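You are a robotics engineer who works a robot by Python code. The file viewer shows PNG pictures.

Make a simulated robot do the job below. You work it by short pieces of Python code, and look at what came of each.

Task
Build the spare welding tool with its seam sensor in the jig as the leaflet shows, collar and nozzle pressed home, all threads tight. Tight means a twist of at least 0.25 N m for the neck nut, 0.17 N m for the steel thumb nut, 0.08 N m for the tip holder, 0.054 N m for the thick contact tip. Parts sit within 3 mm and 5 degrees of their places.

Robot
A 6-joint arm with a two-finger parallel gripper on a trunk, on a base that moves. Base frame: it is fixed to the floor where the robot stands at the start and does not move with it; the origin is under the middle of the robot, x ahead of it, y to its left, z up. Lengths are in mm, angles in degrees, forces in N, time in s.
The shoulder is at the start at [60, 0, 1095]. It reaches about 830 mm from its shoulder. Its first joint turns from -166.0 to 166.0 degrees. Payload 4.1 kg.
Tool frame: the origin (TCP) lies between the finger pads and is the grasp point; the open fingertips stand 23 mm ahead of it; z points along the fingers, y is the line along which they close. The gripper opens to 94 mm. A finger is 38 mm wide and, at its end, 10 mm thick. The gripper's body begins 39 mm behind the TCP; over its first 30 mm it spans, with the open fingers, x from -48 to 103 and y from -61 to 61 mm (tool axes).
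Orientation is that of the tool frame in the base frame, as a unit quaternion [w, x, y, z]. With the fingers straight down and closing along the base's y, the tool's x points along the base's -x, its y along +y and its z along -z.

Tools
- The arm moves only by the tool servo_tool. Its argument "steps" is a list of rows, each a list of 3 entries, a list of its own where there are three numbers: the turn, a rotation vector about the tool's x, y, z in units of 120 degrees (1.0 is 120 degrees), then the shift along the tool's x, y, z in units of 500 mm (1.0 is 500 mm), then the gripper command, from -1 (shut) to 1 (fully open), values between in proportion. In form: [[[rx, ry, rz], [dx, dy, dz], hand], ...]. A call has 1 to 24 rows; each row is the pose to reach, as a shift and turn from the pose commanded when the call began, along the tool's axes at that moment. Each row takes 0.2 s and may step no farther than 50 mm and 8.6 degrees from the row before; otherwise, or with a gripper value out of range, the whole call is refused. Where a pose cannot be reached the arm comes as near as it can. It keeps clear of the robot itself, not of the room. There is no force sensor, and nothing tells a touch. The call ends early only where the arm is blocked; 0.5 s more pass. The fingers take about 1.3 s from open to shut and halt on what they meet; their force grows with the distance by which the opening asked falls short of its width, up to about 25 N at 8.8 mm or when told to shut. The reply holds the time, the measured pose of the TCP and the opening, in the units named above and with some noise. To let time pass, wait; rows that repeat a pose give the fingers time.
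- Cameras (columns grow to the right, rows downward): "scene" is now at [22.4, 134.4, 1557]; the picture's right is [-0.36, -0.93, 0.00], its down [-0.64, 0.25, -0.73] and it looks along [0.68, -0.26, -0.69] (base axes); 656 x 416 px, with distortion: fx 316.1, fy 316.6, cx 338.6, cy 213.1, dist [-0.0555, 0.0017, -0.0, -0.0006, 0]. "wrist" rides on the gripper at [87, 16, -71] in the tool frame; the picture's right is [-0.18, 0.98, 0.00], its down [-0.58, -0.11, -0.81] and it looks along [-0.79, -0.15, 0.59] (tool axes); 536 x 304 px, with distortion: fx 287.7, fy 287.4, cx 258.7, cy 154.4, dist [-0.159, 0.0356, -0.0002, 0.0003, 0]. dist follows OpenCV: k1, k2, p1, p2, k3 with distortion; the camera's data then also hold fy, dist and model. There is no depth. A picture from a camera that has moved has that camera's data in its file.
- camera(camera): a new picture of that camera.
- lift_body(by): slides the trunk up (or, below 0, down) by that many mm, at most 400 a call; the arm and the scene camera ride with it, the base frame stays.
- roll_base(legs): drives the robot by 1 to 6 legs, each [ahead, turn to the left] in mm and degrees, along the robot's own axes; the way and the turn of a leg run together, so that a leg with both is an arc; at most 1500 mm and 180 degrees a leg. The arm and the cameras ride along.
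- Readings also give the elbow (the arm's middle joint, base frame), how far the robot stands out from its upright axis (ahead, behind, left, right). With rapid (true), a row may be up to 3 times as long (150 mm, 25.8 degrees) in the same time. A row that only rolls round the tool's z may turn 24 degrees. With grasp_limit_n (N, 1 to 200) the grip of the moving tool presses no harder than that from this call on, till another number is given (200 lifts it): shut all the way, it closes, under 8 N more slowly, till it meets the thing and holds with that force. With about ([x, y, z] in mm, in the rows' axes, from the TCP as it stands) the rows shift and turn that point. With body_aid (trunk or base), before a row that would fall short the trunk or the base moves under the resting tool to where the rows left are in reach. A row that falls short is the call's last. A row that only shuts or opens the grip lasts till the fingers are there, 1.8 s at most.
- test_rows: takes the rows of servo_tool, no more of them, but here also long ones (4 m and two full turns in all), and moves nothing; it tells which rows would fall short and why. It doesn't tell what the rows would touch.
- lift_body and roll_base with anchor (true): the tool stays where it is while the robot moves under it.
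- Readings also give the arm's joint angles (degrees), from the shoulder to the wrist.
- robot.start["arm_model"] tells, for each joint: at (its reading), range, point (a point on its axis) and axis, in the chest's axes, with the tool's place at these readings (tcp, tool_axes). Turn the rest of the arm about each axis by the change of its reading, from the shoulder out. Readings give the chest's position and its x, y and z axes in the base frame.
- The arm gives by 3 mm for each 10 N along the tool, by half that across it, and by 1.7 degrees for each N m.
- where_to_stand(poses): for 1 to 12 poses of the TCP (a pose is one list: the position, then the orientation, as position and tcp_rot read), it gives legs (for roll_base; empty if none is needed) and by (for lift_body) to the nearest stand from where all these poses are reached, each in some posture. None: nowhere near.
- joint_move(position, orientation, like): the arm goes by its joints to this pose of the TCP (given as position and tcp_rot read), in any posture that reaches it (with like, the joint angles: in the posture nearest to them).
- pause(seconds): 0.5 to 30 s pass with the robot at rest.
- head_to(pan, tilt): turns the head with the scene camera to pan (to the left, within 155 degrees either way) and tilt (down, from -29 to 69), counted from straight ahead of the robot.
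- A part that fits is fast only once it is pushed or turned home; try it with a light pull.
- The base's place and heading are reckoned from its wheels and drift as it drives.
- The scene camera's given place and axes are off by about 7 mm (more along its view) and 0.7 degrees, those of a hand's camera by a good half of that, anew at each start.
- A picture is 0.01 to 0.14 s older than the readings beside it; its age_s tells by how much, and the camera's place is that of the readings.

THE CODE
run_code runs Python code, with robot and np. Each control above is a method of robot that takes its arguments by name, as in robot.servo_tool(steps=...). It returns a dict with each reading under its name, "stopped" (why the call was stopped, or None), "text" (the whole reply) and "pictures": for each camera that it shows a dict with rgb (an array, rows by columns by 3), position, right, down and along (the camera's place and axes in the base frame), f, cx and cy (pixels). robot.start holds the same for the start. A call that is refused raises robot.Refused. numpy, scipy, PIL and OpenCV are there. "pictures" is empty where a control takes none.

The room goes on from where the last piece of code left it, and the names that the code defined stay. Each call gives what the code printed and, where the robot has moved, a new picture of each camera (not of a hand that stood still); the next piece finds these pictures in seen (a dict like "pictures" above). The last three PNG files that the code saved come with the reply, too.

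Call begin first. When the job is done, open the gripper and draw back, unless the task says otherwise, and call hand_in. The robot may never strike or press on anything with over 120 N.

Request:
begin()

```text
The code runs in /workdir/runs/start0.
t: 0.0
position: [327.2, -201.5, 1170.3]
tcp_rot: [0.0, 0.0, 1.0, 0.0]
width: 93.8
joint angles: [37.0, -6.3, 0.0, 113.1, 0.0, 73.2, -37.0]
elbow: [60.8, -0.1, 1407.6]
trunk travel left (down, up): [-525.0, 65.0]
robot x, y, heading: [-0.3, 0.6, -0.1]
stands out: [380.0, 255.0, 270.0, 268.0]
chest position: [0.2, 0.4, 1094.6]
chest axes: [[1.0, 0.0, 0.0], [0.0, 1.0, 0.0], [0.0, 0.0, 1.0]]
head pan, tilt: [-21.2, 43.5]
at 0 s; pictures: scene, wrist
```

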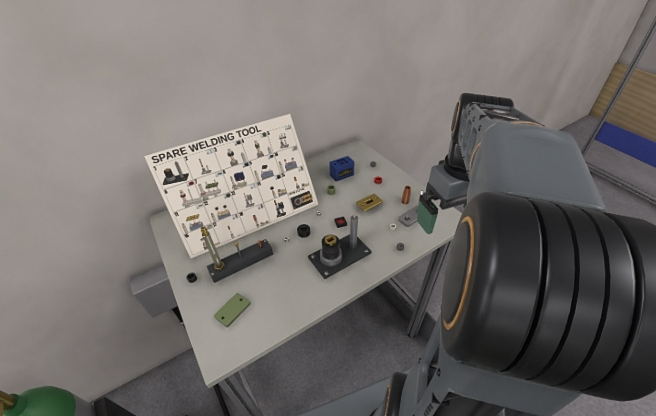

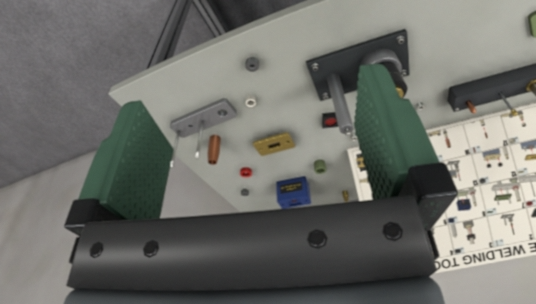

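```python
import numpy as np, cv2, json
from PIL import Image
s=robot.start
for k,v in s.items():
    if k!='pictures': print(k, ':', v)
for c,p in s['pictures'].items():
    print(c,{k:(v if k!='rgb' else v.shape) for k,v in p.items()})
im=s['pictures']['scene']['rgb']
Image.fromarray(im[90:350,130:460]).resize((1320,1040),Image.LANCZOS).save('a.png')
print([x for x in dir(robot) if not x.startswith('_')])
```

```text
stopped : None
text : t: 0.0
position: [327.2, -201.5, 1170.3]
tcp_rot: [0.0, 0.0, 1.0, 0.0]
width: 93.8
joint angles: [37.0, -6.3, 0.0, 113.1, 0.0, 73.2, -37.0]
elbow: [60.8, -0.1, 1407.6]
trunk travel left (down, up): [-525.0, 65.0]
robot x, y, heading: [-0.3, 0.6, -0.1]
stands out: [380.0, 255.0, 270.0, 268.0]
chest position: [0.2, 0.4, 1094.6]
chest axes: [[1.0, 0.0, 0.0], [0.0, 1.0, 0.0], [0.0, 0.0, 1.0]]
head pan, tilt: [-21.2, 43.5]
t : 0.0
position : [327.2, -201.5, 1170.3]
tcp_rot : [0.0, 0.0, 1.0, 0.0]
width : 93.8
joint angles : [37.0, -6.3, 0.0, 113.1, 0.0, 73.2, -37.0]
elbow : [60.8, -0.1, 1407.6]
trunk travel left (down, up) : [-525.0, 65.0]
robot x, y, heading : [-0.3, 0.6, -0.1]
stands out : [380.0, 255.0, 270.0, 268.0]
chest position : [0.2, 0.4, 1094.6]
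chest axes : [[1.0, 0.0, 0.0], [0.0, 1.0, 0.0], [0.0, 0.0, 1.0]]
head pan, tilt : [-21.2, 43.5]
arm_model : {'at': [36.95, -6.26, 0.0, 113.06, -0.01, 73.19, -36.96], 'range': [[-164.0, 164.0], [-84.0, 118.0], [0.0, 0.0], [2.0, 147.0], [-164.0, 164.0], [-115.0, 115.0], [-172.0, 172.0]], 'point': [[60.0, 0.0, -160.8], [60.0, 0.0, 0.1], [51.9, 6.1, 93.2], [61.6, -1.2, 314.3], [152.5, -69.6, 317.8], [327.7, -201.4, 251.6], [327.7, -201.4, 181.6]], 'axis': [[0.0, 0.0, -1.0], [0.6012, 0.7991, 0.0], [0.0, 0.0, 0.0], [0.6012, 0.7991, 0.0], [0.765, -0.5755, -0.2892], [0.6012, 0.7991, -0.0001], [0.0, -0.0001, -1.0]], 'slides': [False, False, False, False, False, False, False], 'tcp': [327.7, -201.4, 74.6], 'tool_axes': [[-1.0, -0.0001, 0.0], [-0.0001, 1.0, -0.0001], [0.0, -0.0001, -1.0]]}
scene {'position': array([  22.4,  134.4, 1557. ]), 'right': array([-0.3615, -0.9324,  0.    ]), 'down': array([-0.6413,  0.2487, -0.7259]), 'along': array([ 0.6768, -0.2624, -0.6878]), 'f': 316.1, 'cx': 338.6, 'cy': 213.1, 'fy': 316.6, 'dist': array([-0.0555,  0.0017, -0.    , -0.0006,  0.    ]), 'model': 'radial', 'age_s': 0.043, 'rgb': (416, 656, 3)}
wrist {'position': array([ 240.8, -187.4, 1241.4]), 'right': array([ 0.1844,  0.9828, -0.0011]), 'down': array([ 0.5818, -0.1083,  0.8061]), 'along': array([ 0.7921, -0.1494, -0.5918]), 'f': 287.7, 'cx': 258.7, 'cy': 154.4, 'fy': 287.4, 'dist': array([-0.159 ,  0.0356, -0.0002,  0.0003,  0.    ]), 'model': 'radial', 'age_s': 0.023, 'rgb': (304, 536, 3)}
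['Refused', 'start']
at 0 s; pictures: a.png
```

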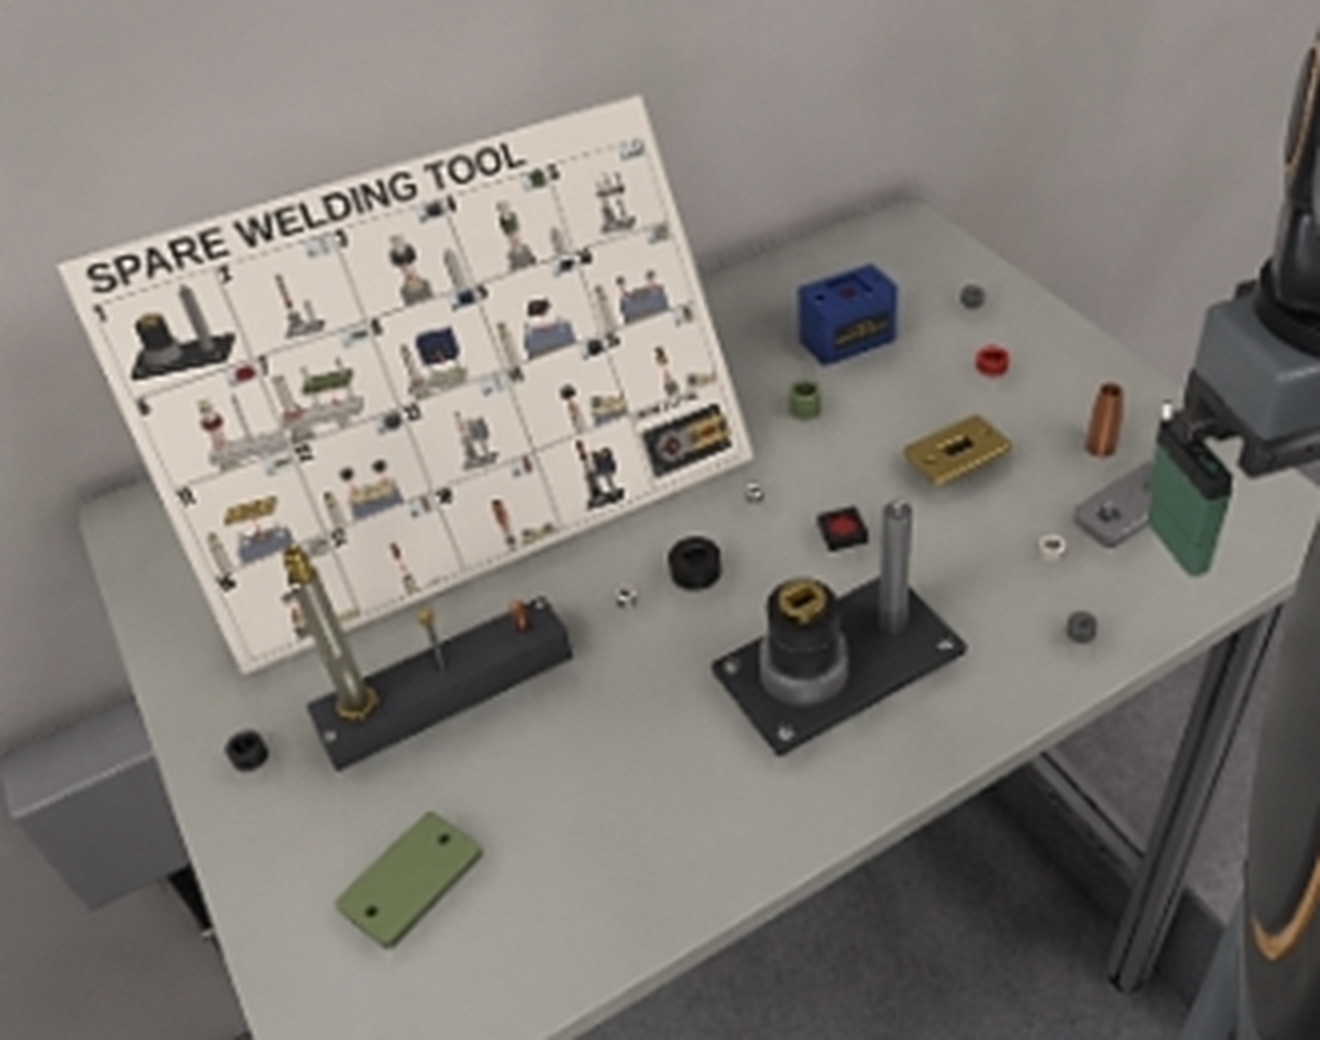

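```python
lib = r'''
import numpy as np, cv2, time
from PIL import Image, ImageDraw
from scipy.spatial.transform import Rotation as Rot, Slerp
def q2R(q): return Rot.from_quat([q[1],q[2],q[3],q[0]]).as_matrix()
def R2q(R):
    q=Rot.from_matrix(R).as_quat(); return [q[3],q[0],q[1],q[2]]
def Kof(p): return np.array([[p['f'],0,p['cx']],[0,p.get('fy',p['f']),p['cy']],[0,0,1.]])
def Rof(p):
    M=np.array([p['right'],p['down'],p['along']],float).T
    u,s,vt=np.linalg.svd(M); return u@vt
def ray(p,uv):
    n=cv2.undistortPointsIter(np.array([[uv]],float),Kof(p),np.array(p['dist'],float),None,None,(3,100,1e-9))[0,0]
    d=Rof(p)@np.array([n[0],n[1],1.]); return np.array(p['position'],float),d/np.linalg.norm(d)
def proj(p,X):
    X=np.atleast_2d(np.array(X,float)); Xc=(X-np.array(p['position']))@Rof(p)
    uv,_=cv2.projectPoints(Xc,np.zeros(3),np.zeros(3),Kof(p),np.array(p['dist'],float)); return uv[:,0,:]
def onz(p,uv,z):
    o,d=ray(p,uv); return o+d*(z-o[2])/d[2]
def tri(obs):
    A=np.zeros((3,3));b=np.zeros(3);rs=[]
    for p,uv in obs:
        o,d=ray(p,uv); M=np.eye(3)-np.outer(d,d); A+=M;b+=M@o; rs.append((o,M))
    X=np.linalg.solve(A,b); return X,[round(float(np.linalg.norm(M@(X-o))),2) for o,M in rs]
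'''
open('lib0.py','w').write(lib); exec(lib)
np.set_printoptions(precision=2,suppress=True,linewidth=160)
S0=s['pictures']['scene'];W0=s['pictures']['wrist']
for n,a,b in [('greynut',(400.2,246.7),(252,64)),('white',(393,227),(251,102)),('red',(378.2,180),(246,171)),('grey2',(373,164),(245,192)),('green',(331.3,190),(320,166)),('posttop',(354.3,217),(348,130)),('corner',(371.5,252),(307,60))]:
    print(n,tri([(S0,a),(W0,b)]))
```

```text
greynut (array([ 517.29, -250.72,  852.11]), [0.54, 0.54])
white (array([ 596.12, -268.79,  854.  ]), [0.88, 0.88])
red (array([ 822.09, -329.41,  855.18]), [1.3, 1.3])
grey2 (array([ 913.2 , -352.23,  861.67]), [0.37, 0.37])
green (array([ 823.12, -148.79,  861.55]), [0.8, 0.8])
posttop (array([ 562.85, -119.44,  976.68]), [1.29, 1.29])
corner (array([ 525.79, -162.39,  854.43]), [2.47, 2.47])
at 0 s; pictures: none, as the robot has not moved
```

```python
def c2s(x,y): return (130+x/4-0.375,90+y/4-0.375)
for n,(x,y),z in [('leafBL',(243,672),846),('leafBR',(752,460),846),('tableFL',(80,500),845),('tableFR',(915,198),845),('neckbase',(358,710),875),('pin',(443,668),875),('tip',(521,630),875),('blackL',(246,750),855),('greenplate',(410,880),849),('blackbig',(695,565),855),('nut1',(626,598),850),('nut2',(754,492),850),('filter',(843,526),850),('gold',(958,450),855),('blue',(848,315),865),('nozzle',(1102,452),846),('bracket',(1110,515),853),('jig',(805,680),860),('post',(893,628),855)]:
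    print(n,onz(S0,c2s(x,y),z))
print('tableNL',onz(S0,(208,385),845))
print('edge',onz(S0,(438,243),845))
for n,(x,y) in [('TL',(58,265)),('TR',(640,97))]:
    for z in [1000,1050,1100]: print(n,onz(S0,c2s(x,y),z))
```

```text
leafBL [702.75 328.35 846.  ]
leafBR [786.15 -85.99 846.  ]
tableFL [943.11 450.76 845.  ]
tableFR [1128.89 -387.26  845.  ]
neckbase [613.28 248.52 875.  ]
pin [629.03 189.28 875.  ]
tip [643.74 132.15 875.  ]
blackL [623.37 327.08 855.  ]
greenplate [490.07 236.74 849.  ]
blackbig [678.62  -4.79 855.  ]
nut1 [669.37  52.22 850.  ]
nut2 [744.29 -73.95 850.  ]
filter [ 681.65 -127.23  850.  ]
gold [ 725.96 -248.19  855.  ]
blue [ 925.94 -228.08  865.  ]
nozzle [ 688.45 -366.34  846.  ]
bracket [ 613.28 -329.25  853.  ]
jig [541.05 -43.68 860.  ]
post [ 566.29 -120.97  855.  ]
tableNL [330.3 311.4 845. ]
edge [ 494.12 -367.9   845.  ]
TL [1051.73  414.51 1000.  ]
TL [ 959.33  389.37 1050.  ]
TL [ 866.93  364.22 1100.  ]
TR [1158.16 -102.95 1000.  ]
TR [1056.21  -81.65 1050.  ]
TR [ 954.25  -60.34 1100.  ]
at 0 s; pictures: none, as the robot has not moved
```

```python
r=robot.head_to(pan=0,tilt=69); print(r['text']); 
p1=robot.camera(camera='scene')['pictures']['scene']; Image.fromarray(p1['rgb']).resize((1312,832),Image.LANCZOS).save('a.png')
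r=robot.head_to(pan=60,tilt=69)
p2=robot.camera(camera='scene')['pictures']['scene']; Image.fromarray(p2['rgb']).resize((1312,832),Image.LANCZOS).save('b.png')
r=robot.head_to(pan=0,tilt=45)
print(robot.camera(camera='scene')['text'])
```

```text
t: 1.3
position: [327.2, -201.5, 1170.3]
tcp_rot: [0.0, 0.0, 1.0, 0.0]
width: 93.8
joint angles: [37.0, -6.3, 0.0, 113.1, 0.0, 73.2, -37.0]
elbow: [60.8, -0.1, 1407.6]
trunk travel left (down, up): [-525.0, 65.0]
robot x, y, heading: [-0.3, 0.6, -0.1]
stands out: [380.0, 255.0, 276.0, 268.0]
chest position: [0.2, 0.4, 1094.6]
chest axes: [[1.0, 0.0, 0.0], [0.0, 1.0, 0.0], [0.0, 0.0, 1.0]]
head pan, tilt: [0.0, 68.7]
taken
at 5 s; pictures: scene, wrist, a.png, b.png
```

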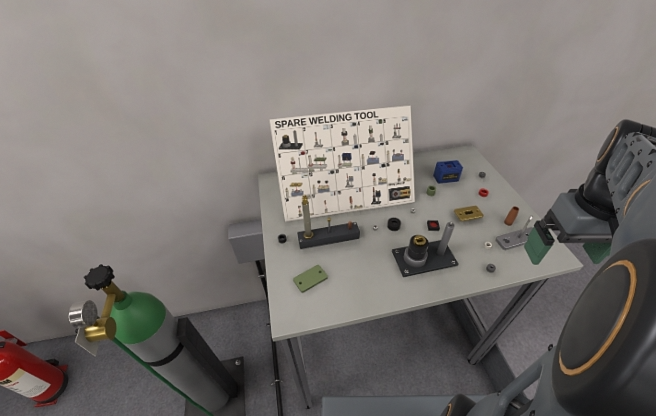

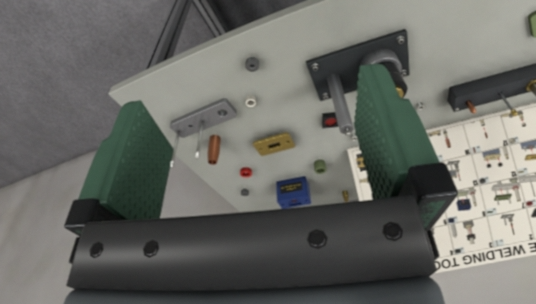

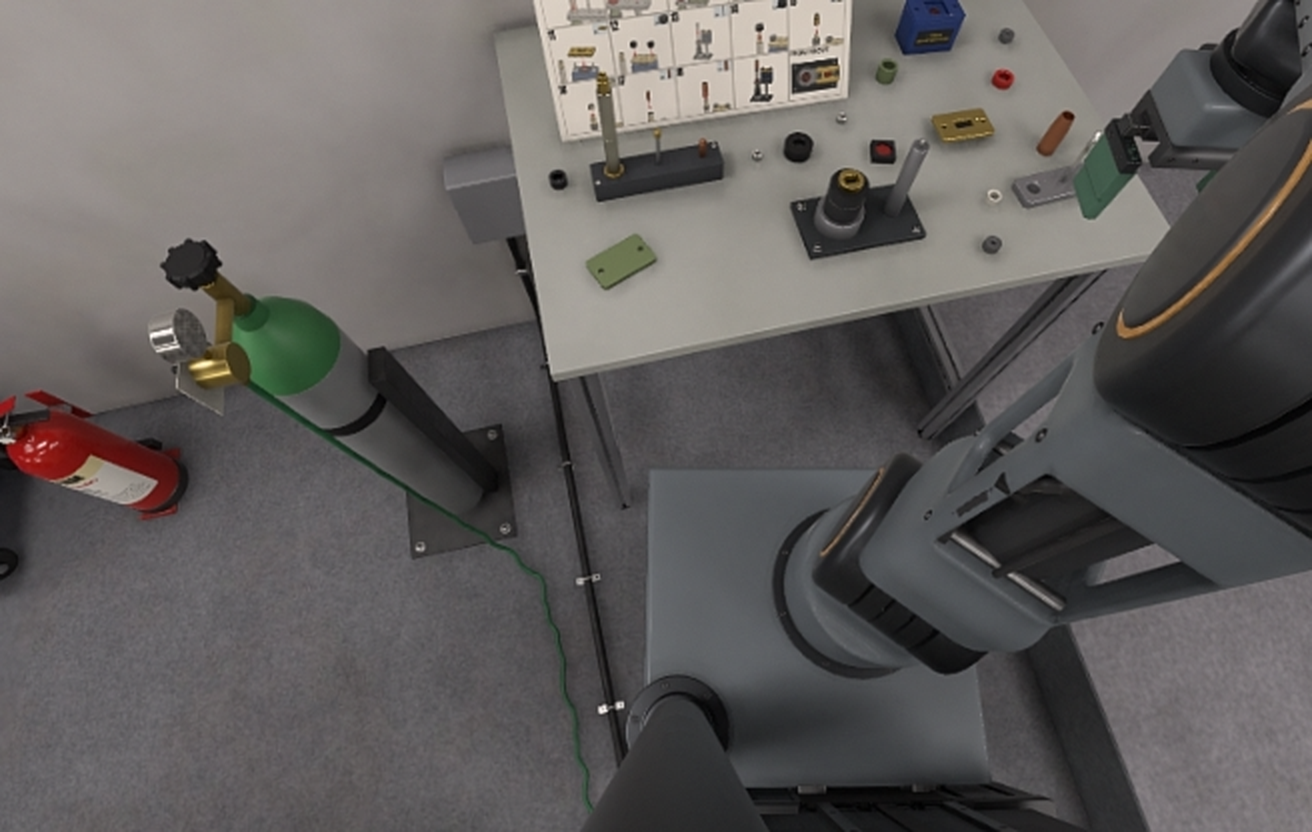

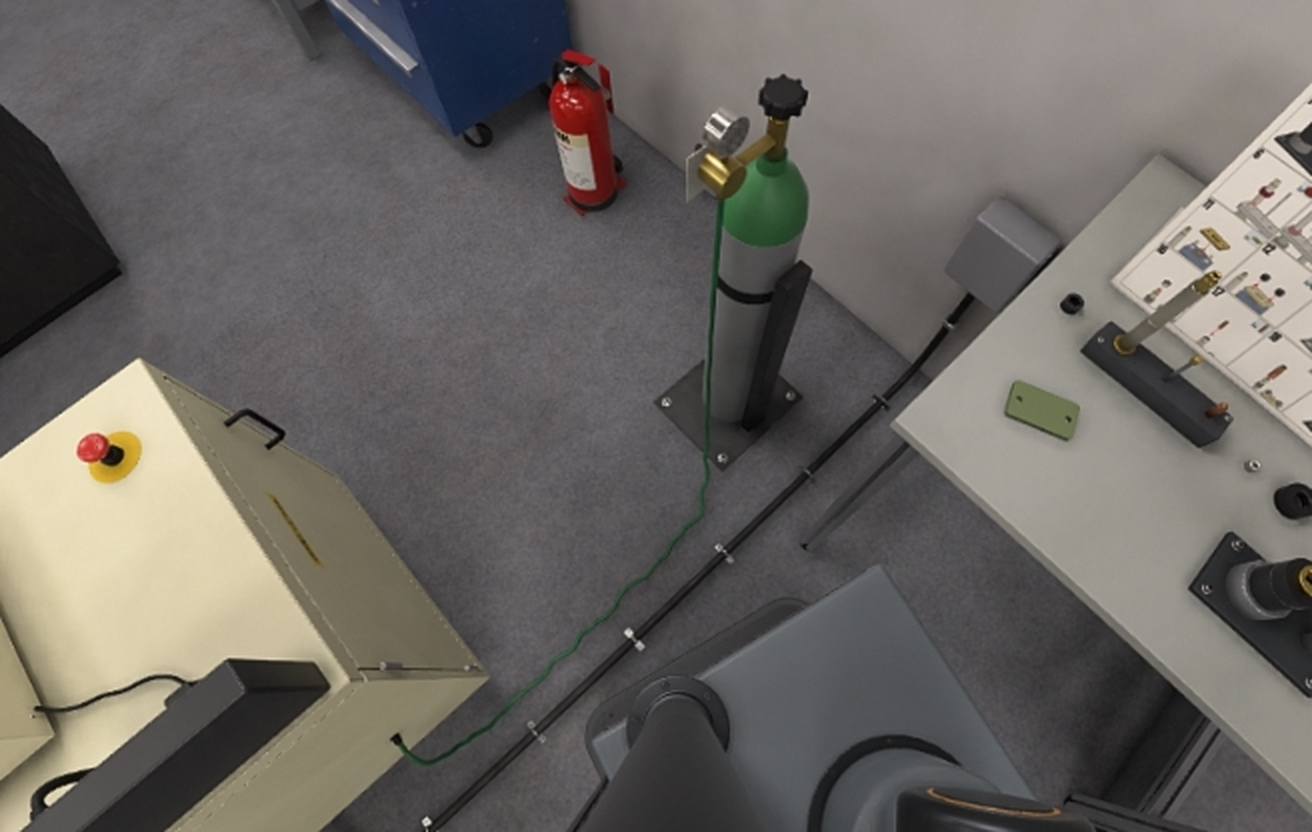

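```python
print(p1['position'],p2['position'])
for z in [780,820,860,900]:
    print(z,onz(p1,(325,235.5),z),onz(p2,(440,282.5),z),onz(p1,(494,390),z), onz(p1,(387,295),z))
print('legL',onz(p1,(313,253.5),0),onz(p2,(403,273.5),0),'legR',onz(p1,(463,218),0))
print('rail',onz(p1,(535,315),0),onz(p1,(510,325),0),onz(p1,(535,410),0),onz(p1,(460,160),0))
print('cable',onz(p1,(305,355),0),onz(p1,(283,232),0))
print('table',onz(p1,(276,186),845),onz(p1,(560,130),845),onz(p1,(248,16),845))
for z in [150,250,350]: print('base',z,onz(p2,(402,301),z),onz(p2,(293,370),z))
q=[0,0,1,0]
P=[[926,-228,870]+q,[913,-352,860]+q,[623,327,860]+q,[541,-44,1100]+q,[490,237,860]+q,[517,-250,860]+q]
print(robot.where_to_stand(poses=P)['text'])
```

```text
[  -1.2  166.4 1523.9] [ -30.7  217.5 1523.9]
780 [229.22 199.89 780.  ] [232.87 198.45 780.  ] [-115.74 -165.15  780.  ] [ 85.97  54.81 780.  ]
820 [216.83 198.09 820.  ] [218.69 199.48 820.  ] [-109.58 -147.32  820.  ] [ 81.29  60.81 820.  ]
860 [204.44 196.29 860.  ] [204.52 200.5  860.  ] [-103.42 -129.5   860.  ] [ 76.6   66.81 860.  ]
900 [192.05 194.48 900.  ] [190.35 201.52 900.  ] [ -97.27 -111.67  900.  ] [ 71.91  72.81 900.  ]
legL [378.11 292.78   0.  ] [378.86 304.66   0.  ] legR [ 564.57 -479.19    0.  ]
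rail [  76.65 -760.96    0.  ] [  34.53 -630.8     0.  ] [-321.15 -684.41    0.  ] [ 910.17 -512.95    0.  ]
cable [-84.8  315.73   0.  ] [489.09 448.04   0.  ]
table [332.28 316.06 845.  ] [ 500.42 -424.09  845.  ] [928.52 451.91 845.  ]
base 150 [269.74 201.06 150.  ] [-252.42  193.76  150.  ]
base 250 [247.87 202.25 250.  ] [-236.28  195.49  250.  ]
base 350 [226.   203.45 350.  ] [-220.14  197.22  350.  ]
legs: None
by: None
at 5 s; pictures: scene, wrist
```

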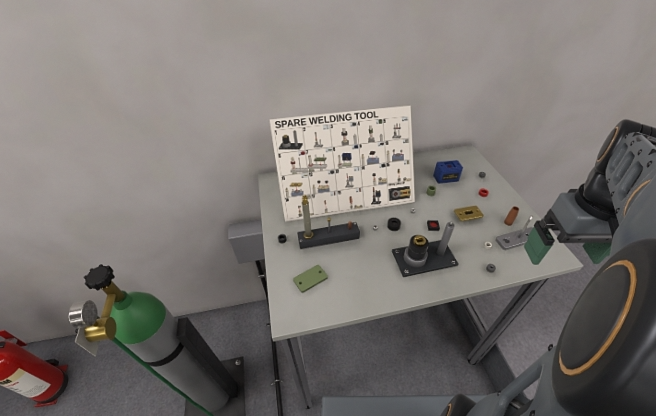

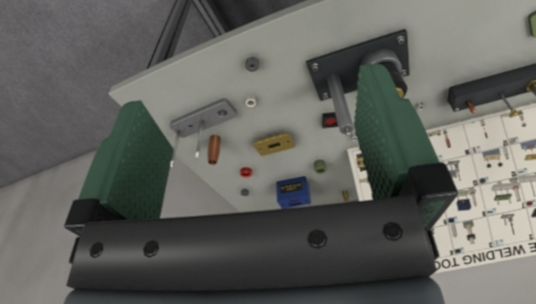

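```python
lib1 = r'''
class St: pass
G=St(); G.hand=1.0; G.last=None; G.log=[]
def upd(r):
    G.last=r; G.p=np.array(r['position'],float); G.R=q2R(r['tcp_rot']); G.w=r['width']; G.j=np.array(r['joint angles'])
    if r.get('stopped'): print('STOPPED:',r['stopped'])
    return r
def sync():
    G.cp=G.p.copy(); G.cR=G.R.copy()
def Rz(a): return Rot.from_euler('z',a,degrees=True).as_matrix()
def Ry(a): return Rot.from_euler('y',a,degrees=True).as_matrix()
def Rx(a): return Rot.from_euler('x',a,degrees=True).as_matrix()
RD=np.diag([-1.,1,-1])
def down(yaw,lean=0):
    # yaw: heading in which the wrist camera looks; lean>0 swings the fingers toward that heading
    return Rz(yaw)@Ry(-lean)@RD
def yawof(R): return np.degrees(np.arctan2(-R[0,1],R[1,1]))
def w2h(w): return float(np.clip(w/47.-1,-1,1))
def rowsfor(poses):
    out=[]
    for p,R,h in poses:
        rv=Rot.from_matrix(G.cR.T@R).as_rotvec(degrees=True)/120; d=G.cR.T@(p-G.cp)/500
        out.append([[float(x) for x in rv],[float(x) for x in d],float(h)])
    return out
def run(poses,**kw):
    r=None
    i=0
    while i<len(poses):
        n=0
        while i+n<len(poses) and n<24:
            rv=Rot.from_matrix(G.cR.T@poses[i+n][1]).as_rotvec(degrees=True); d=G.cR.T@(poses[i+n][0]-G.cp)
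            if n>0 and (np.abs(rv).max()>119 or np.abs(d).max()>495): break
            n+=1
        ch=poses[i:i+n]; i+=n
        r=upd(robot.servo_tool(steps=rowsfor(ch),**kw))
        G.cp=np.array(ch[-1][0],float); G.cR=ch[-1][1].copy(); G.hand=ch[-1][2]
        if r.get('stopped'):
            print(r['text']); sync(); break
    return r
def interp(p0,R0,p1,R1,h,step=40,astep=8):
    rv=Rot.from_matrix(R0.T@R1).as_rotvec(degrees=True)
    n=max(1,int(np.ceil(max(np.linalg.norm(p1-p0)/step,np.linalg.norm(rv)/astep)-1e-6)))
    return [(p0+(p1-p0)*k/n,R0@Rot.from_rotvec(rv*k/n,degrees=True).as_matrix(),h) for k in range(1,n+1)]
def err():
    return G.p-G.cp, Rot.from_matrix(G.R@G.cR.T).as_rotvec(degrees=True)
def show(tag=''):
    e,a=err(); print(tag,'p',G.p,'yaw %.1f'%yawof(G.R),'w',G.w,'e',e,'ea',a,'j',G.j[[0,1,3,4,5,6]])
def move(p=None,R=None,step=40,astep=8,v=True,**kw):
    p=G.cp if p is None else np.array(p,float); R=G.cR if R is None else R
    r=run(interp(G.cp,G.cR,p,R,G.hand,step,astep),**kw)
    if v: show()
    return r
def rel(d,**kw): return move(G.cp+np.array(d,float),**kw)
def grip(w,n=1,v=True,**kw):
    r=run([(G.cp.copy(),G.cR.copy(),w2h(w))]*n,**kw)
    if v: show('grip')
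    return r
def test(p,R):
    t=robot.test_rows(steps=rowsfor([(np.array(p,float),R,G.hand)])); return t['text']
def cam(c='wrist'):
    p=robot.camera(camera=c)['pictures'][c]; p=dict(p); p['tp']=G.p.copy(); p['tR']=G.R.copy(); p['w']=G.w; return p
def save(p,fn,box=None,k=2,flip=False,marks=None):
    im=p['rgb'] if isinstance(p,dict) else p
    x0,y0=0,0
    if box is not None:
        x0,y0,x1,y1=[int(round(b)) for b in box]; x0=max(x0,0);y0=max(y0,0); im=im[y0:y1,x0:x1]
    I=Image.fromarray(im.astype(np.uint8)).resize((int(im.shape[1]*k),int(im.shape[0]*k)),Image.BICUBIC)
    if marks is not None:
        D=ImageDraw.Draw(I)
        for m in marks:
            x=(m[0]-x0+.5)*k-.5;y=(m[1]-y0+.5)*k-.5; D.ellipse([x-1.5,y-1.5,x+1.5,y+1.5],fill=(255,0,255))
    if flip: I=I.rotate(180)
    if fn: I.save(fn)
    return I
'''
open('lib1.py','w').write(lib1); exec(lib1)
r=upd(robot.roll_base(legs=[[0,12.8],[130,0]])); sync(); print(r['text'])
r=upd(robot.head_to(pan=-10,tilt=60)); 
p3=cam('scene'); save(p3,'a.png')
```

```text
t: 6.8
position: [489.8, -91.6, 1169.8]
tcp_rot: [0.0, -0.115, 0.993, 0.0]
width: 93.8
joint angles: [36.9, -6.3, 0.0, 113.1, 0.0, 73.2, -36.9]
elbow: [185.4, 41.6, 1410.5]
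trunk travel left (down, up): [-525.0, 65.0]
robot x, y, heading: [126.7, 28.5, 12.9]
stands out: [379.0, 263.0, 276.0, 268.0]
chest position: [124.9, 28.6, 1096.0]
chest axes: [[0.9738, 0.2275, 0.0008], [-0.2275, 0.9738, 0.0], [-0.0007, -0.0001, 1.0]]
head pan, tilt: [0.0, 45.0]
at 8 s; pictures: scene, wrist, a.png
```

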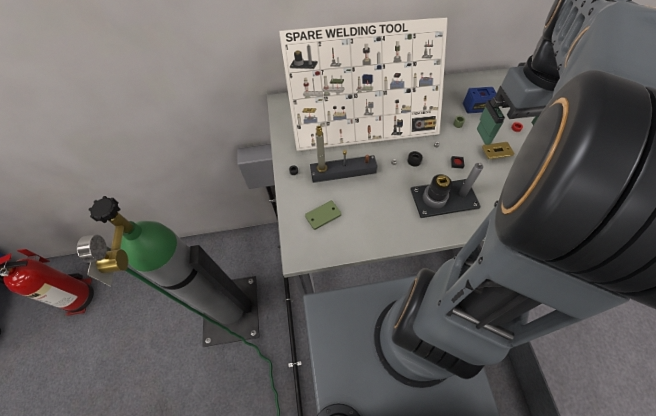

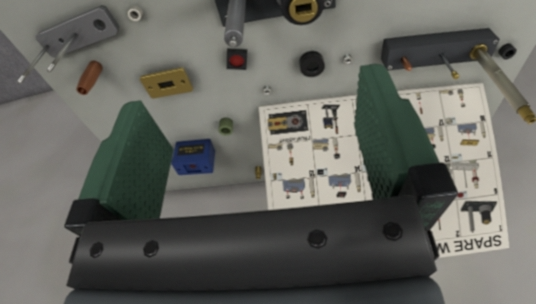

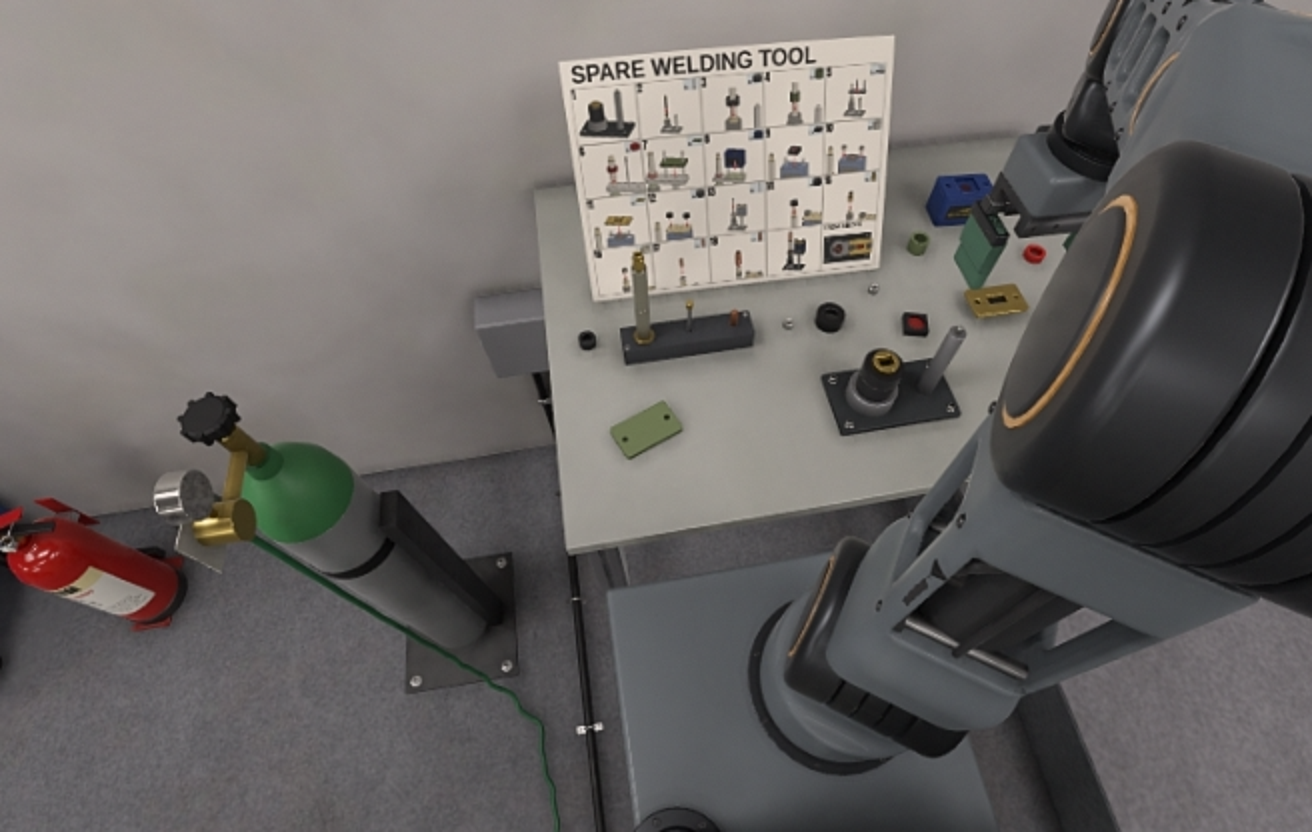

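```python
W1=seen['wrist']
def h(x,y): return (x/2-.25,y/2-.25)
TL=tri([(p3,h(559,61)),(W1,(509,247)),(S0,c2s(58,265))]);TR=tri([(p3,h(894,36)),(S0,c2s(640,97))])
BL=tri([(p3,h(594,301)),(W1,(484,83)),(S0,c2s(243,672))]);BR=tri([(p3,h(880,268)),(W1,(259,107)),(S0,c2s(752,460))])
print(TL,TR,BL,BR,sep='\n')
print('necktop',tri([(p3,h(638,256)),(W1,(530,117)),(S0,c2s(293,550))]))
print('pintop',tri([(p3,h(690,303)),(W1,(456,75)),(S0,c2s(425,616))]))
print('posttop',tri([(p3,h(959,331)),(W1,(233,40)),(S0,c2s(898,510))]))
print('body top',tri([(p3,h(885,362)),(W1,(304,8)),(S0,c2s(803,598))]))
print('green',tri([(p3,h(918,238)),(W1,(226,128)),(S0,c2s(805,388))]))
print('brass',onz(W1,(259,172),855))
print(onz(p3,h(568,550),845),onz(p3,h(609,591),845))
```

```text
(array([ 830.48,  358.44, 1116.83]), [2.79, 3.56, 4.49])
(array([1024.03,  -74.54, 1063.65]), [2.0, 2.0])
(array([685.4 , 326.81, 860.55]), [3.13, 2.4, 3.76])
(array([774.28, -80.28, 857.99]), [1.6, 0.84, 2.22])
necktop (array([ 610.36,  249.75, 1024.54]), [3.22, 4.64, 5.54])
pintop (array([623.53, 191.56, 933.01]), [3.1, 2.71, 2.87])
posttop (array([ 565.66, -116.68,  975.  ]), [2.71, 0.74, 3.4])
body top (array([545.9 , -41.59, 937.28]), [4.07, 0.68, 4.34])
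green (array([ 825.69, -142.95,  871.6 ]), [4.99, 3.44, 6.82])
brass [1000.53  -69.67  855.  ]
[330.22 318.42 845.  ] [286.14 266.89 845.  ]
at 8 s; pictures: none, as the robot has not moved
```

```python
CAMT=np.array([87.,16,-71]); 
Rc_t=q2R([0,0,1,0]).T@Rof(W0); print(Rc_t, q2R([0,0,1,0]).T@(W0['position']-np.array(s['position'])))
LBL=np.array([692,327,853.]); Lx=np.array([0.212,-0.977,0]); Ly=np.array([0.5*0.977,0.5*0.212,0.866]); Ln=np.cross(Lx,Ly); print(Ln)
def leafpt(a,b): return LBL+Lx*a+Ly*b
def lookpose(X,R,D,uv=(266,105)):
    n=cv2.undistortPoints(np.array([[uv]],float),Kof(W0),W0['dist'])[0,0]; d=Rc_t@np.array([n[0],n[1],1]); d/=np.linalg.norm(d)
    return np.array(X)-R@(d*D+CAMT)
R=down(22,20)
for a in [42,126,210,294,378]:
    p=lookpose(leafpt(a,200),R,240); print(a,p,test(p,R))
```

```text
[[-0.18 -0.58 -0.79]
 [ 0.98 -0.11 -0.15]
 [ 0.   -0.81  0.59]] [ 86.4  14.1 -71.1]
[-0.85 -0.18  0.5 ]
42 [ 695.31  275.1  1095.34] every row is in reach
126 [ 713.12  193.04 1095.34] every row is in reach
210 [ 730.93  110.97 1095.34] every row is in reach
294 [ 748.73   28.9  1095.34] every row is in reach
378 [ 766.54  -53.17 1095.34] every row is in reach
at 8 s; pictures: scene, wrist
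```

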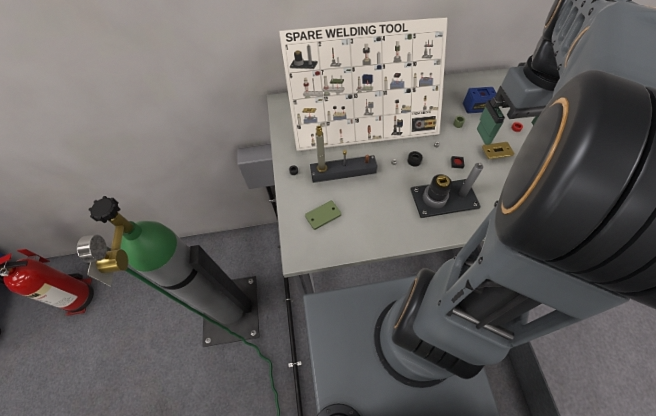

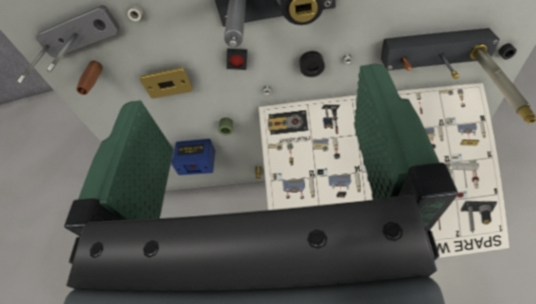

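```python
R=down(22,20)
move([600,-60,1170],R)
move(lookpose(leafpt(340,200),R,240),R)
L1=cam(); save(L1,'a.png',k=3,flip=True)
print(G.last['text']); print(G.R.T@(L1['position']-G.p), G.R.T@Rof(L1))
```

```text
p [ 599.6  -60.5 1169.3] yaw 22.1 w 93.8 e [-0.4 -0.5 -0.7] ea [-0.18  0.14  0.1 ] j [ 32.2   2.6 105.3  15.1  57.8 -47.7]
 p [ 756.9  -18.7 1092.5] yaw 22.2 w 93.8 e [-1.59 -2.66 -2.84] ea [-0.33  0.22  0.19] j [ 22.3  32.1  78.   12.4  53.4 -37.2]
t: 10.5
position: [756.9, -18.7, 1092.5]
tcp_rot: [0.168, -0.19, 0.967, 0.031]
width: 93.8
joint angles: [22.3, 32.1, 0.0, 78.0, 12.4, 53.4, -37.2]
elbow: [378.9, 8.5, 1339.1]
joints allow a turn about the tool's z of: [210.0, -130.0]
trunk travel left (down, up): [-525.0, 65.0]
robot x, y, heading: [126.5, 28.4, 13.0]
stands out: [638.0, 263.0, 276.0, 268.0]
chest position: [125.0, 28.6, 1096.0]
chest axes: [[0.9738, 0.2276, 0.0004], [-0.2276, 0.9738, 0.0], [-0.0004, -0.0001, 1.0]]
head pan, tilt: [-10.1, 59.9]
[ 86.74  15.93 -70.26] [[-0.18 -0.58 -0.79]
 [ 0.98 -0.11 -0.15]
 [-0.   -0.81  0.59]]
at 10 s; pictures: scene, wrist, a.png
```

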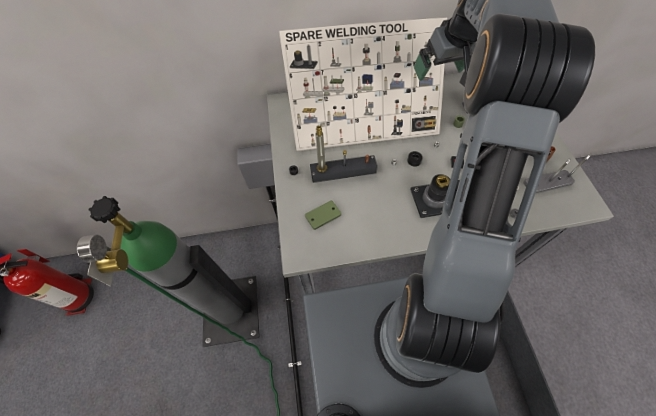

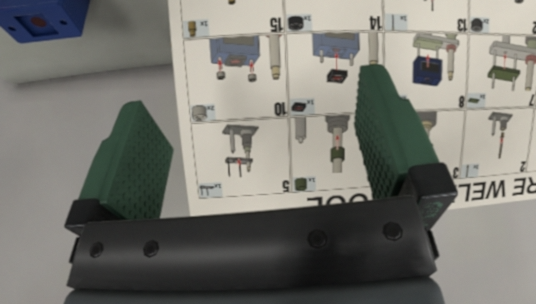

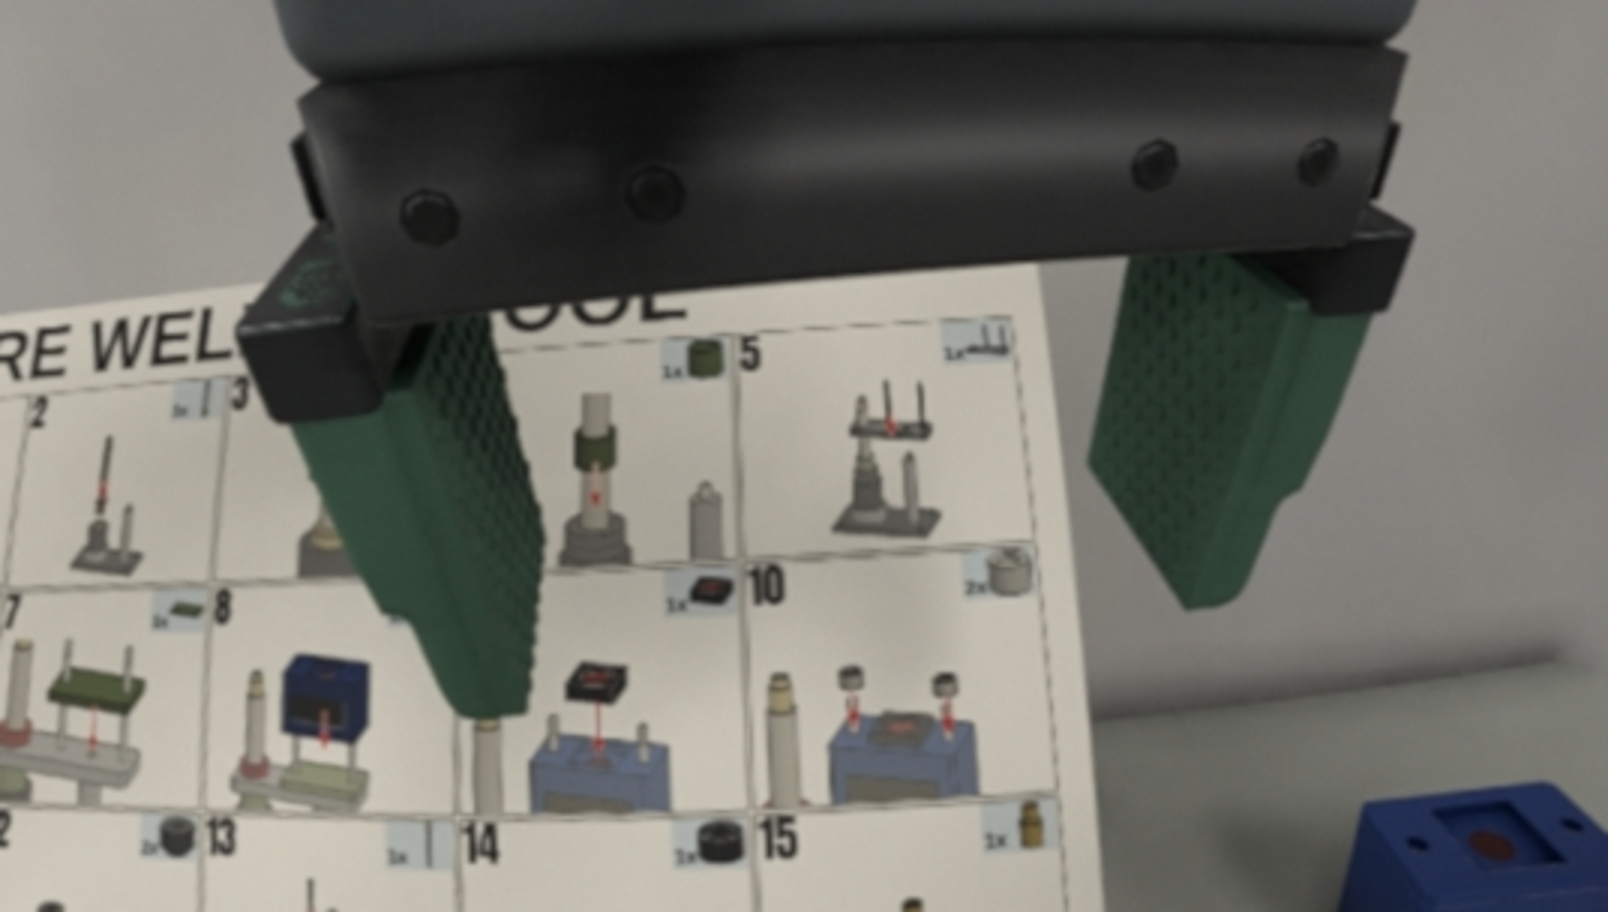

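```python
for i in range(3):
    upd(robot.pause(seconds=0.5)); show()
LP=[cam()]
for a in [250,165,80]:
    move(lookpose(leafpt(a,200),R,240),R); upd(robot.pause(seconds=0.5)); show(); LP.append(cam())
save(LP[1],'a.png',k=3,flip=True);save(LP[3],'b.png',k=3,flip=True)
```

```text
p [ 757.2  -18.9 1092.3] yaw 22.1 w 93.8 e [-1.29 -2.86 -3.04] ea [-0.13 -0.1   0.11] j [ 22.3  32.1  78.1  12.5  53.2 -37.3]
 p [ 757.2  -18.9 1092.4] yaw 22.1 w 93.8 e [-1.29 -2.86 -2.94] ea [-0.13 -0.1   0.11] j [ 22.3  32.   78.1  12.5  53.2 -37.4]
 p [ 757.2  -18.9 1092.4] yaw 22.1 w 93.8 e [-1.29 -2.86 -2.94] ea [-0.13 -0.1   0.11] j [ 22.3  32.   78.1  12.5  53.2 -37.4]
 p [ 738.9   67.6 1091.3] yaw 22.0 w 93.8 e [-0.51 -4.29 -4.04] ea [0.08 0.07 0.02] j [ 12.9  27.3  85.7   9.7  48.7 -27. ]
 p [ 739.    67.5 1091.4] yaw 22.0 w 93.8 e [-0.41 -4.39 -3.94] ea [0.08 0.07 0.02] j [ 12.9  27.3  85.7   9.8  48.7 -27.1]
 p [ 722.5  152.2 1092.9] yaw 22.0 w 93.8 e [ 1.11 -2.73 -2.44] ea [0.08 0.07 0.02] j [  2.9  25.5  88.2   5.4  46.8 -14.7]
 p [ 722.2  152.5 1093.4] yaw 22.0 w 93.8 e [ 0.81 -2.43 -1.94] ea [0.08 0.07 0.02] j [  2.9  25.5  88.2   5.6  46.8 -14.9]
 p [ 700.4  236.4 1093.6] yaw 22.0 w 93.8 e [-2.97 -1.58 -1.74] ea [0.08 0.07 0.02] j [-7.3 25.8 87.5  0.7 46.7 -1.9]
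 p [ 700.4  236.1 1093.7] yaw 22.0 w 93.8 e [-2.97 -1.88 -1.64] ea [0.08 0.07 0.02] j [-7.2 25.8 87.5  0.9 46.7 -2.1]
at 17 s; pictures: scene, wrist, a.png, b.png
```

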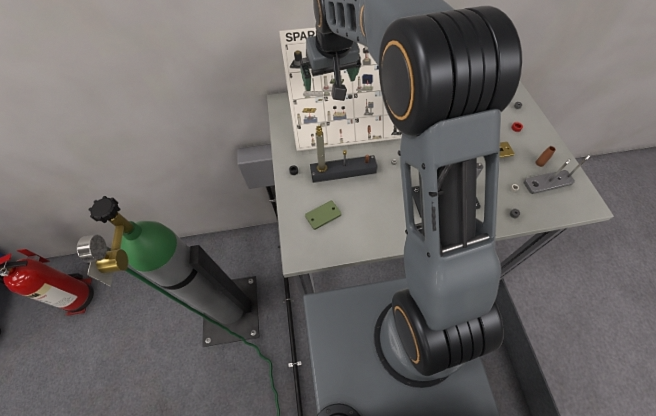

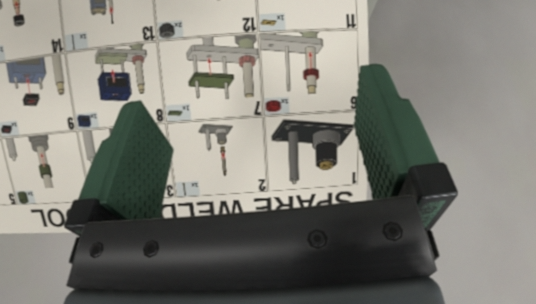

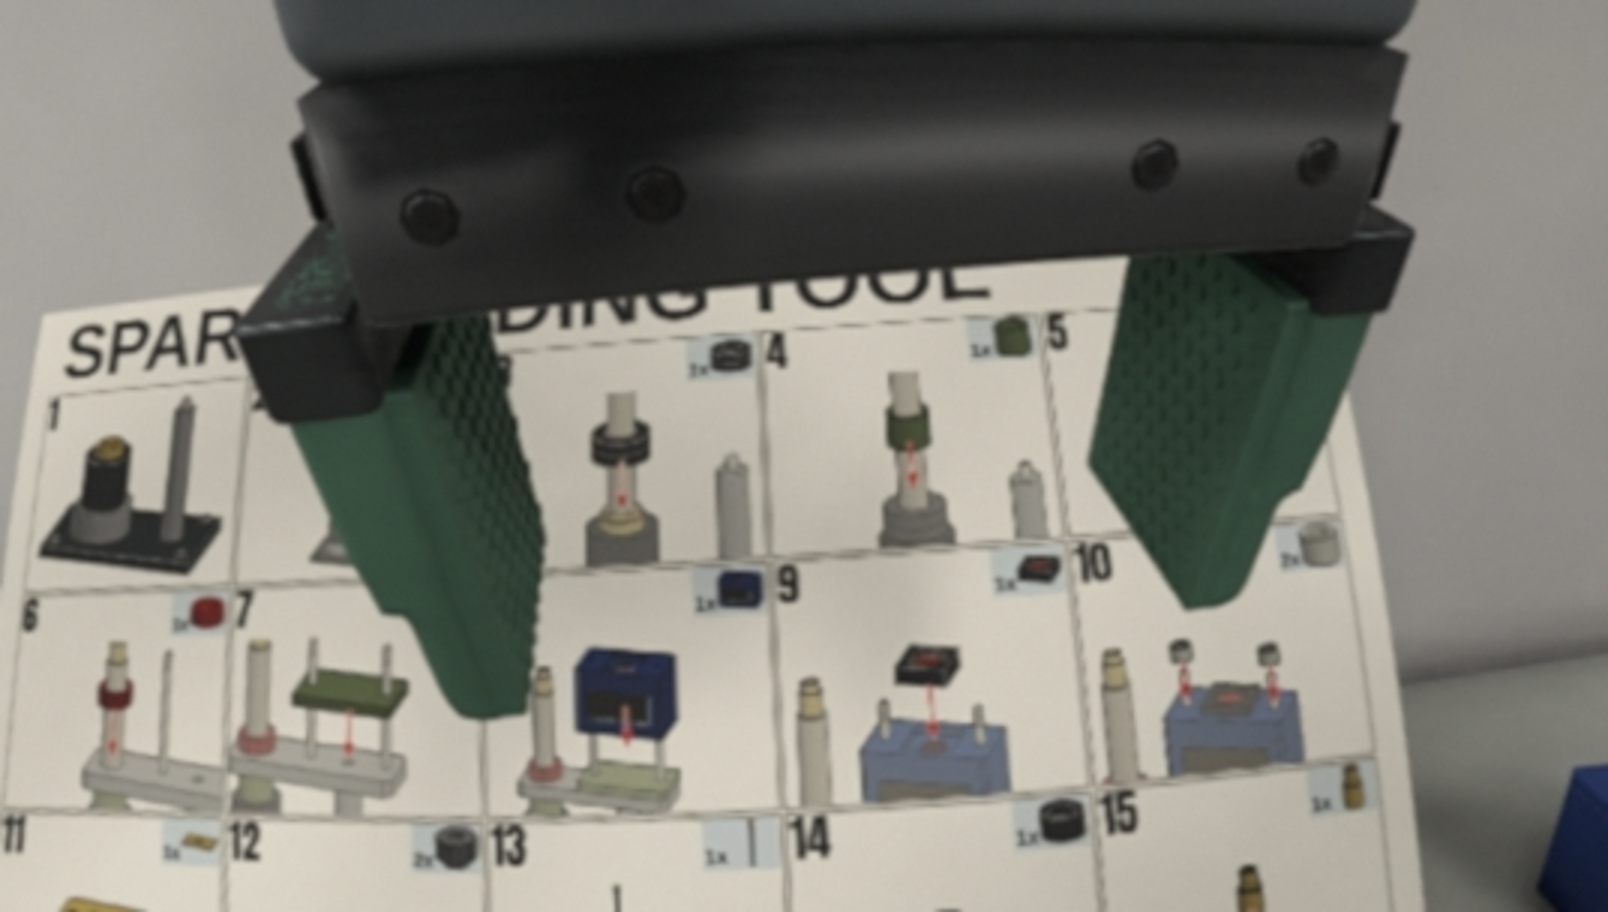

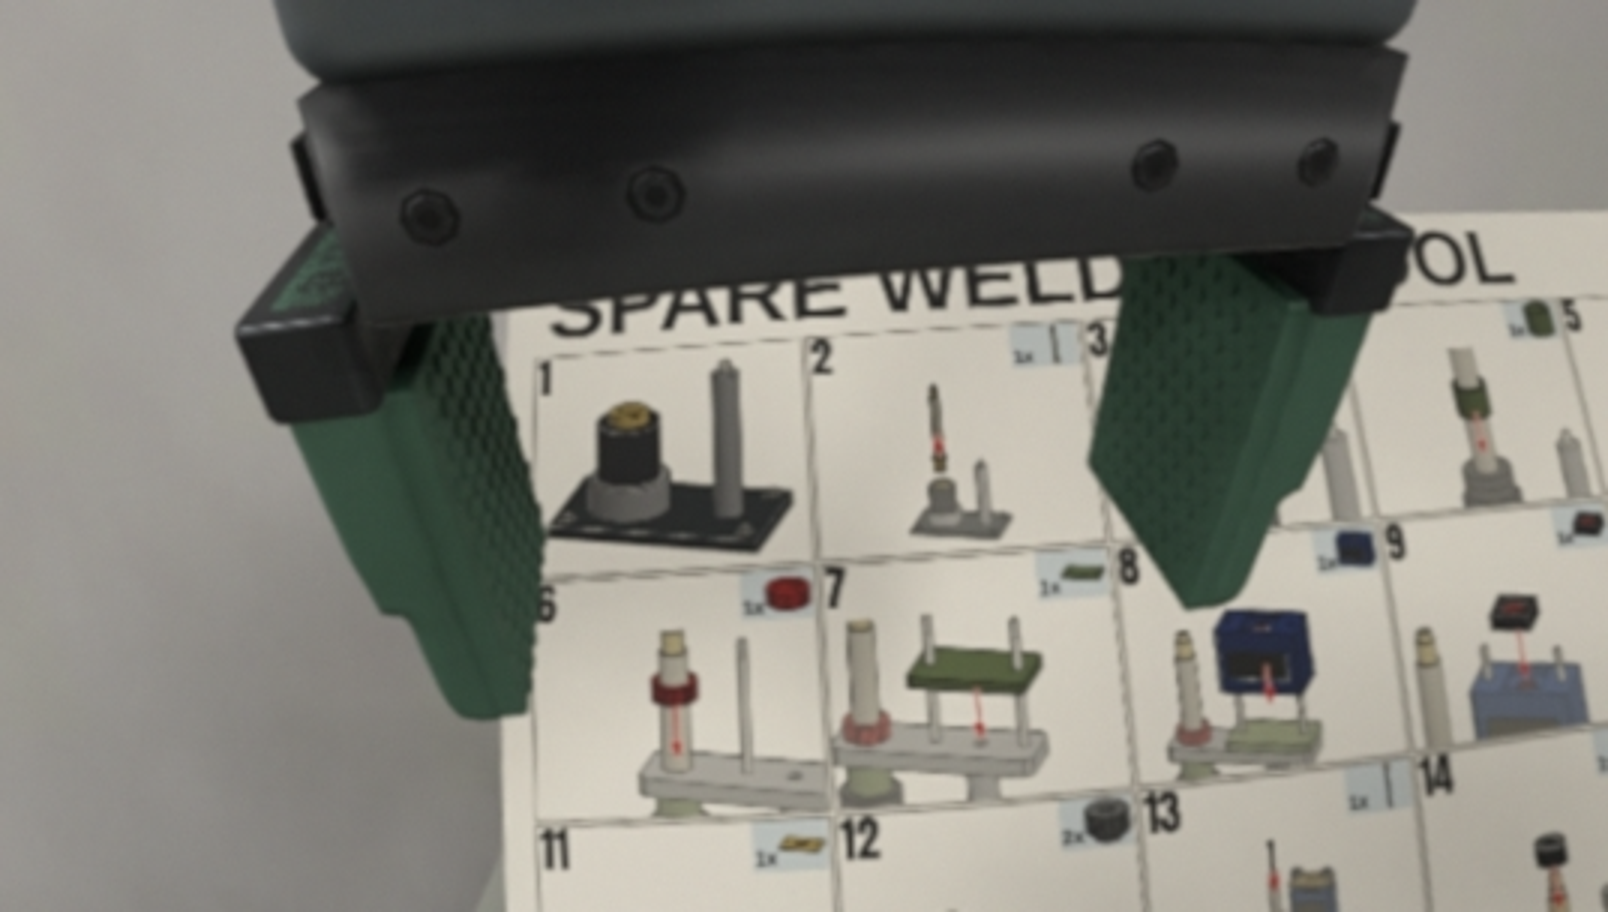

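```python
move(lookpose(leafpt(300,200),R,240),R)
R=down(22,10)
for a,b,D in [(340,80,225),(240,80,225)]:
    p=lookpose(leafpt(a,b),R,D); print(p, p+R@CAMT)
    move(p,R); upd(robot.pause(seconds=0.5)); show(); LP.append(cam())
save(LP[4],'a.png',k=3,flip=True);save(LP[5],'b.png',k=3,flip=True)
```

```text
p [ 747.4   24.7 1092.8] yaw 22.2 w 93.8 e [-2.61  1.66 -2.54] ea [0.17 0.09 0.15] j [ 17.8  29.2  82.4  11.6  51.1 -32.7]
[ 724.24  -20.6  1000.24] [ 627.37  -42.48 1055.05]
 p [ 722.4  -20.7 1000. ] yaw 22.2 w 93.8 e [-1.84 -0.1  -0.24] ea [0.01 0.07 0.22] j [ 21.5  36.3  86.5   6.6  48.8 -34.5]
 p [ 722.6  -20.3 1000.3] yaw 22.2 w 93.8 e [-1.64  0.3   0.06] ea [-0.1   0.05  0.21] j [ 21.4  36.2  86.5   6.5  48.8 -34.3]
[ 703.04   77.1  1000.24] [ 606.17   55.22 1055.05]
 p [703.2  75.7 998.6] yaw 22.1 w 93.8 e [ 0.16 -1.4  -1.64] ea [-0.29 -0.11  0.07] j [ 10.6  32.3  93.2   4.3  45.1 -22.4]
 p [703.1  75.7 998.6] yaw 22.1 w 93.8 e [ 0.06 -1.4  -1.64] ea [-0.18 -0.09  0.08] j [ 10.7  32.3  93.2   4.5  45.2 -22.6]
at 21 s; pictures: scene, wrist, a.png, b.png
```

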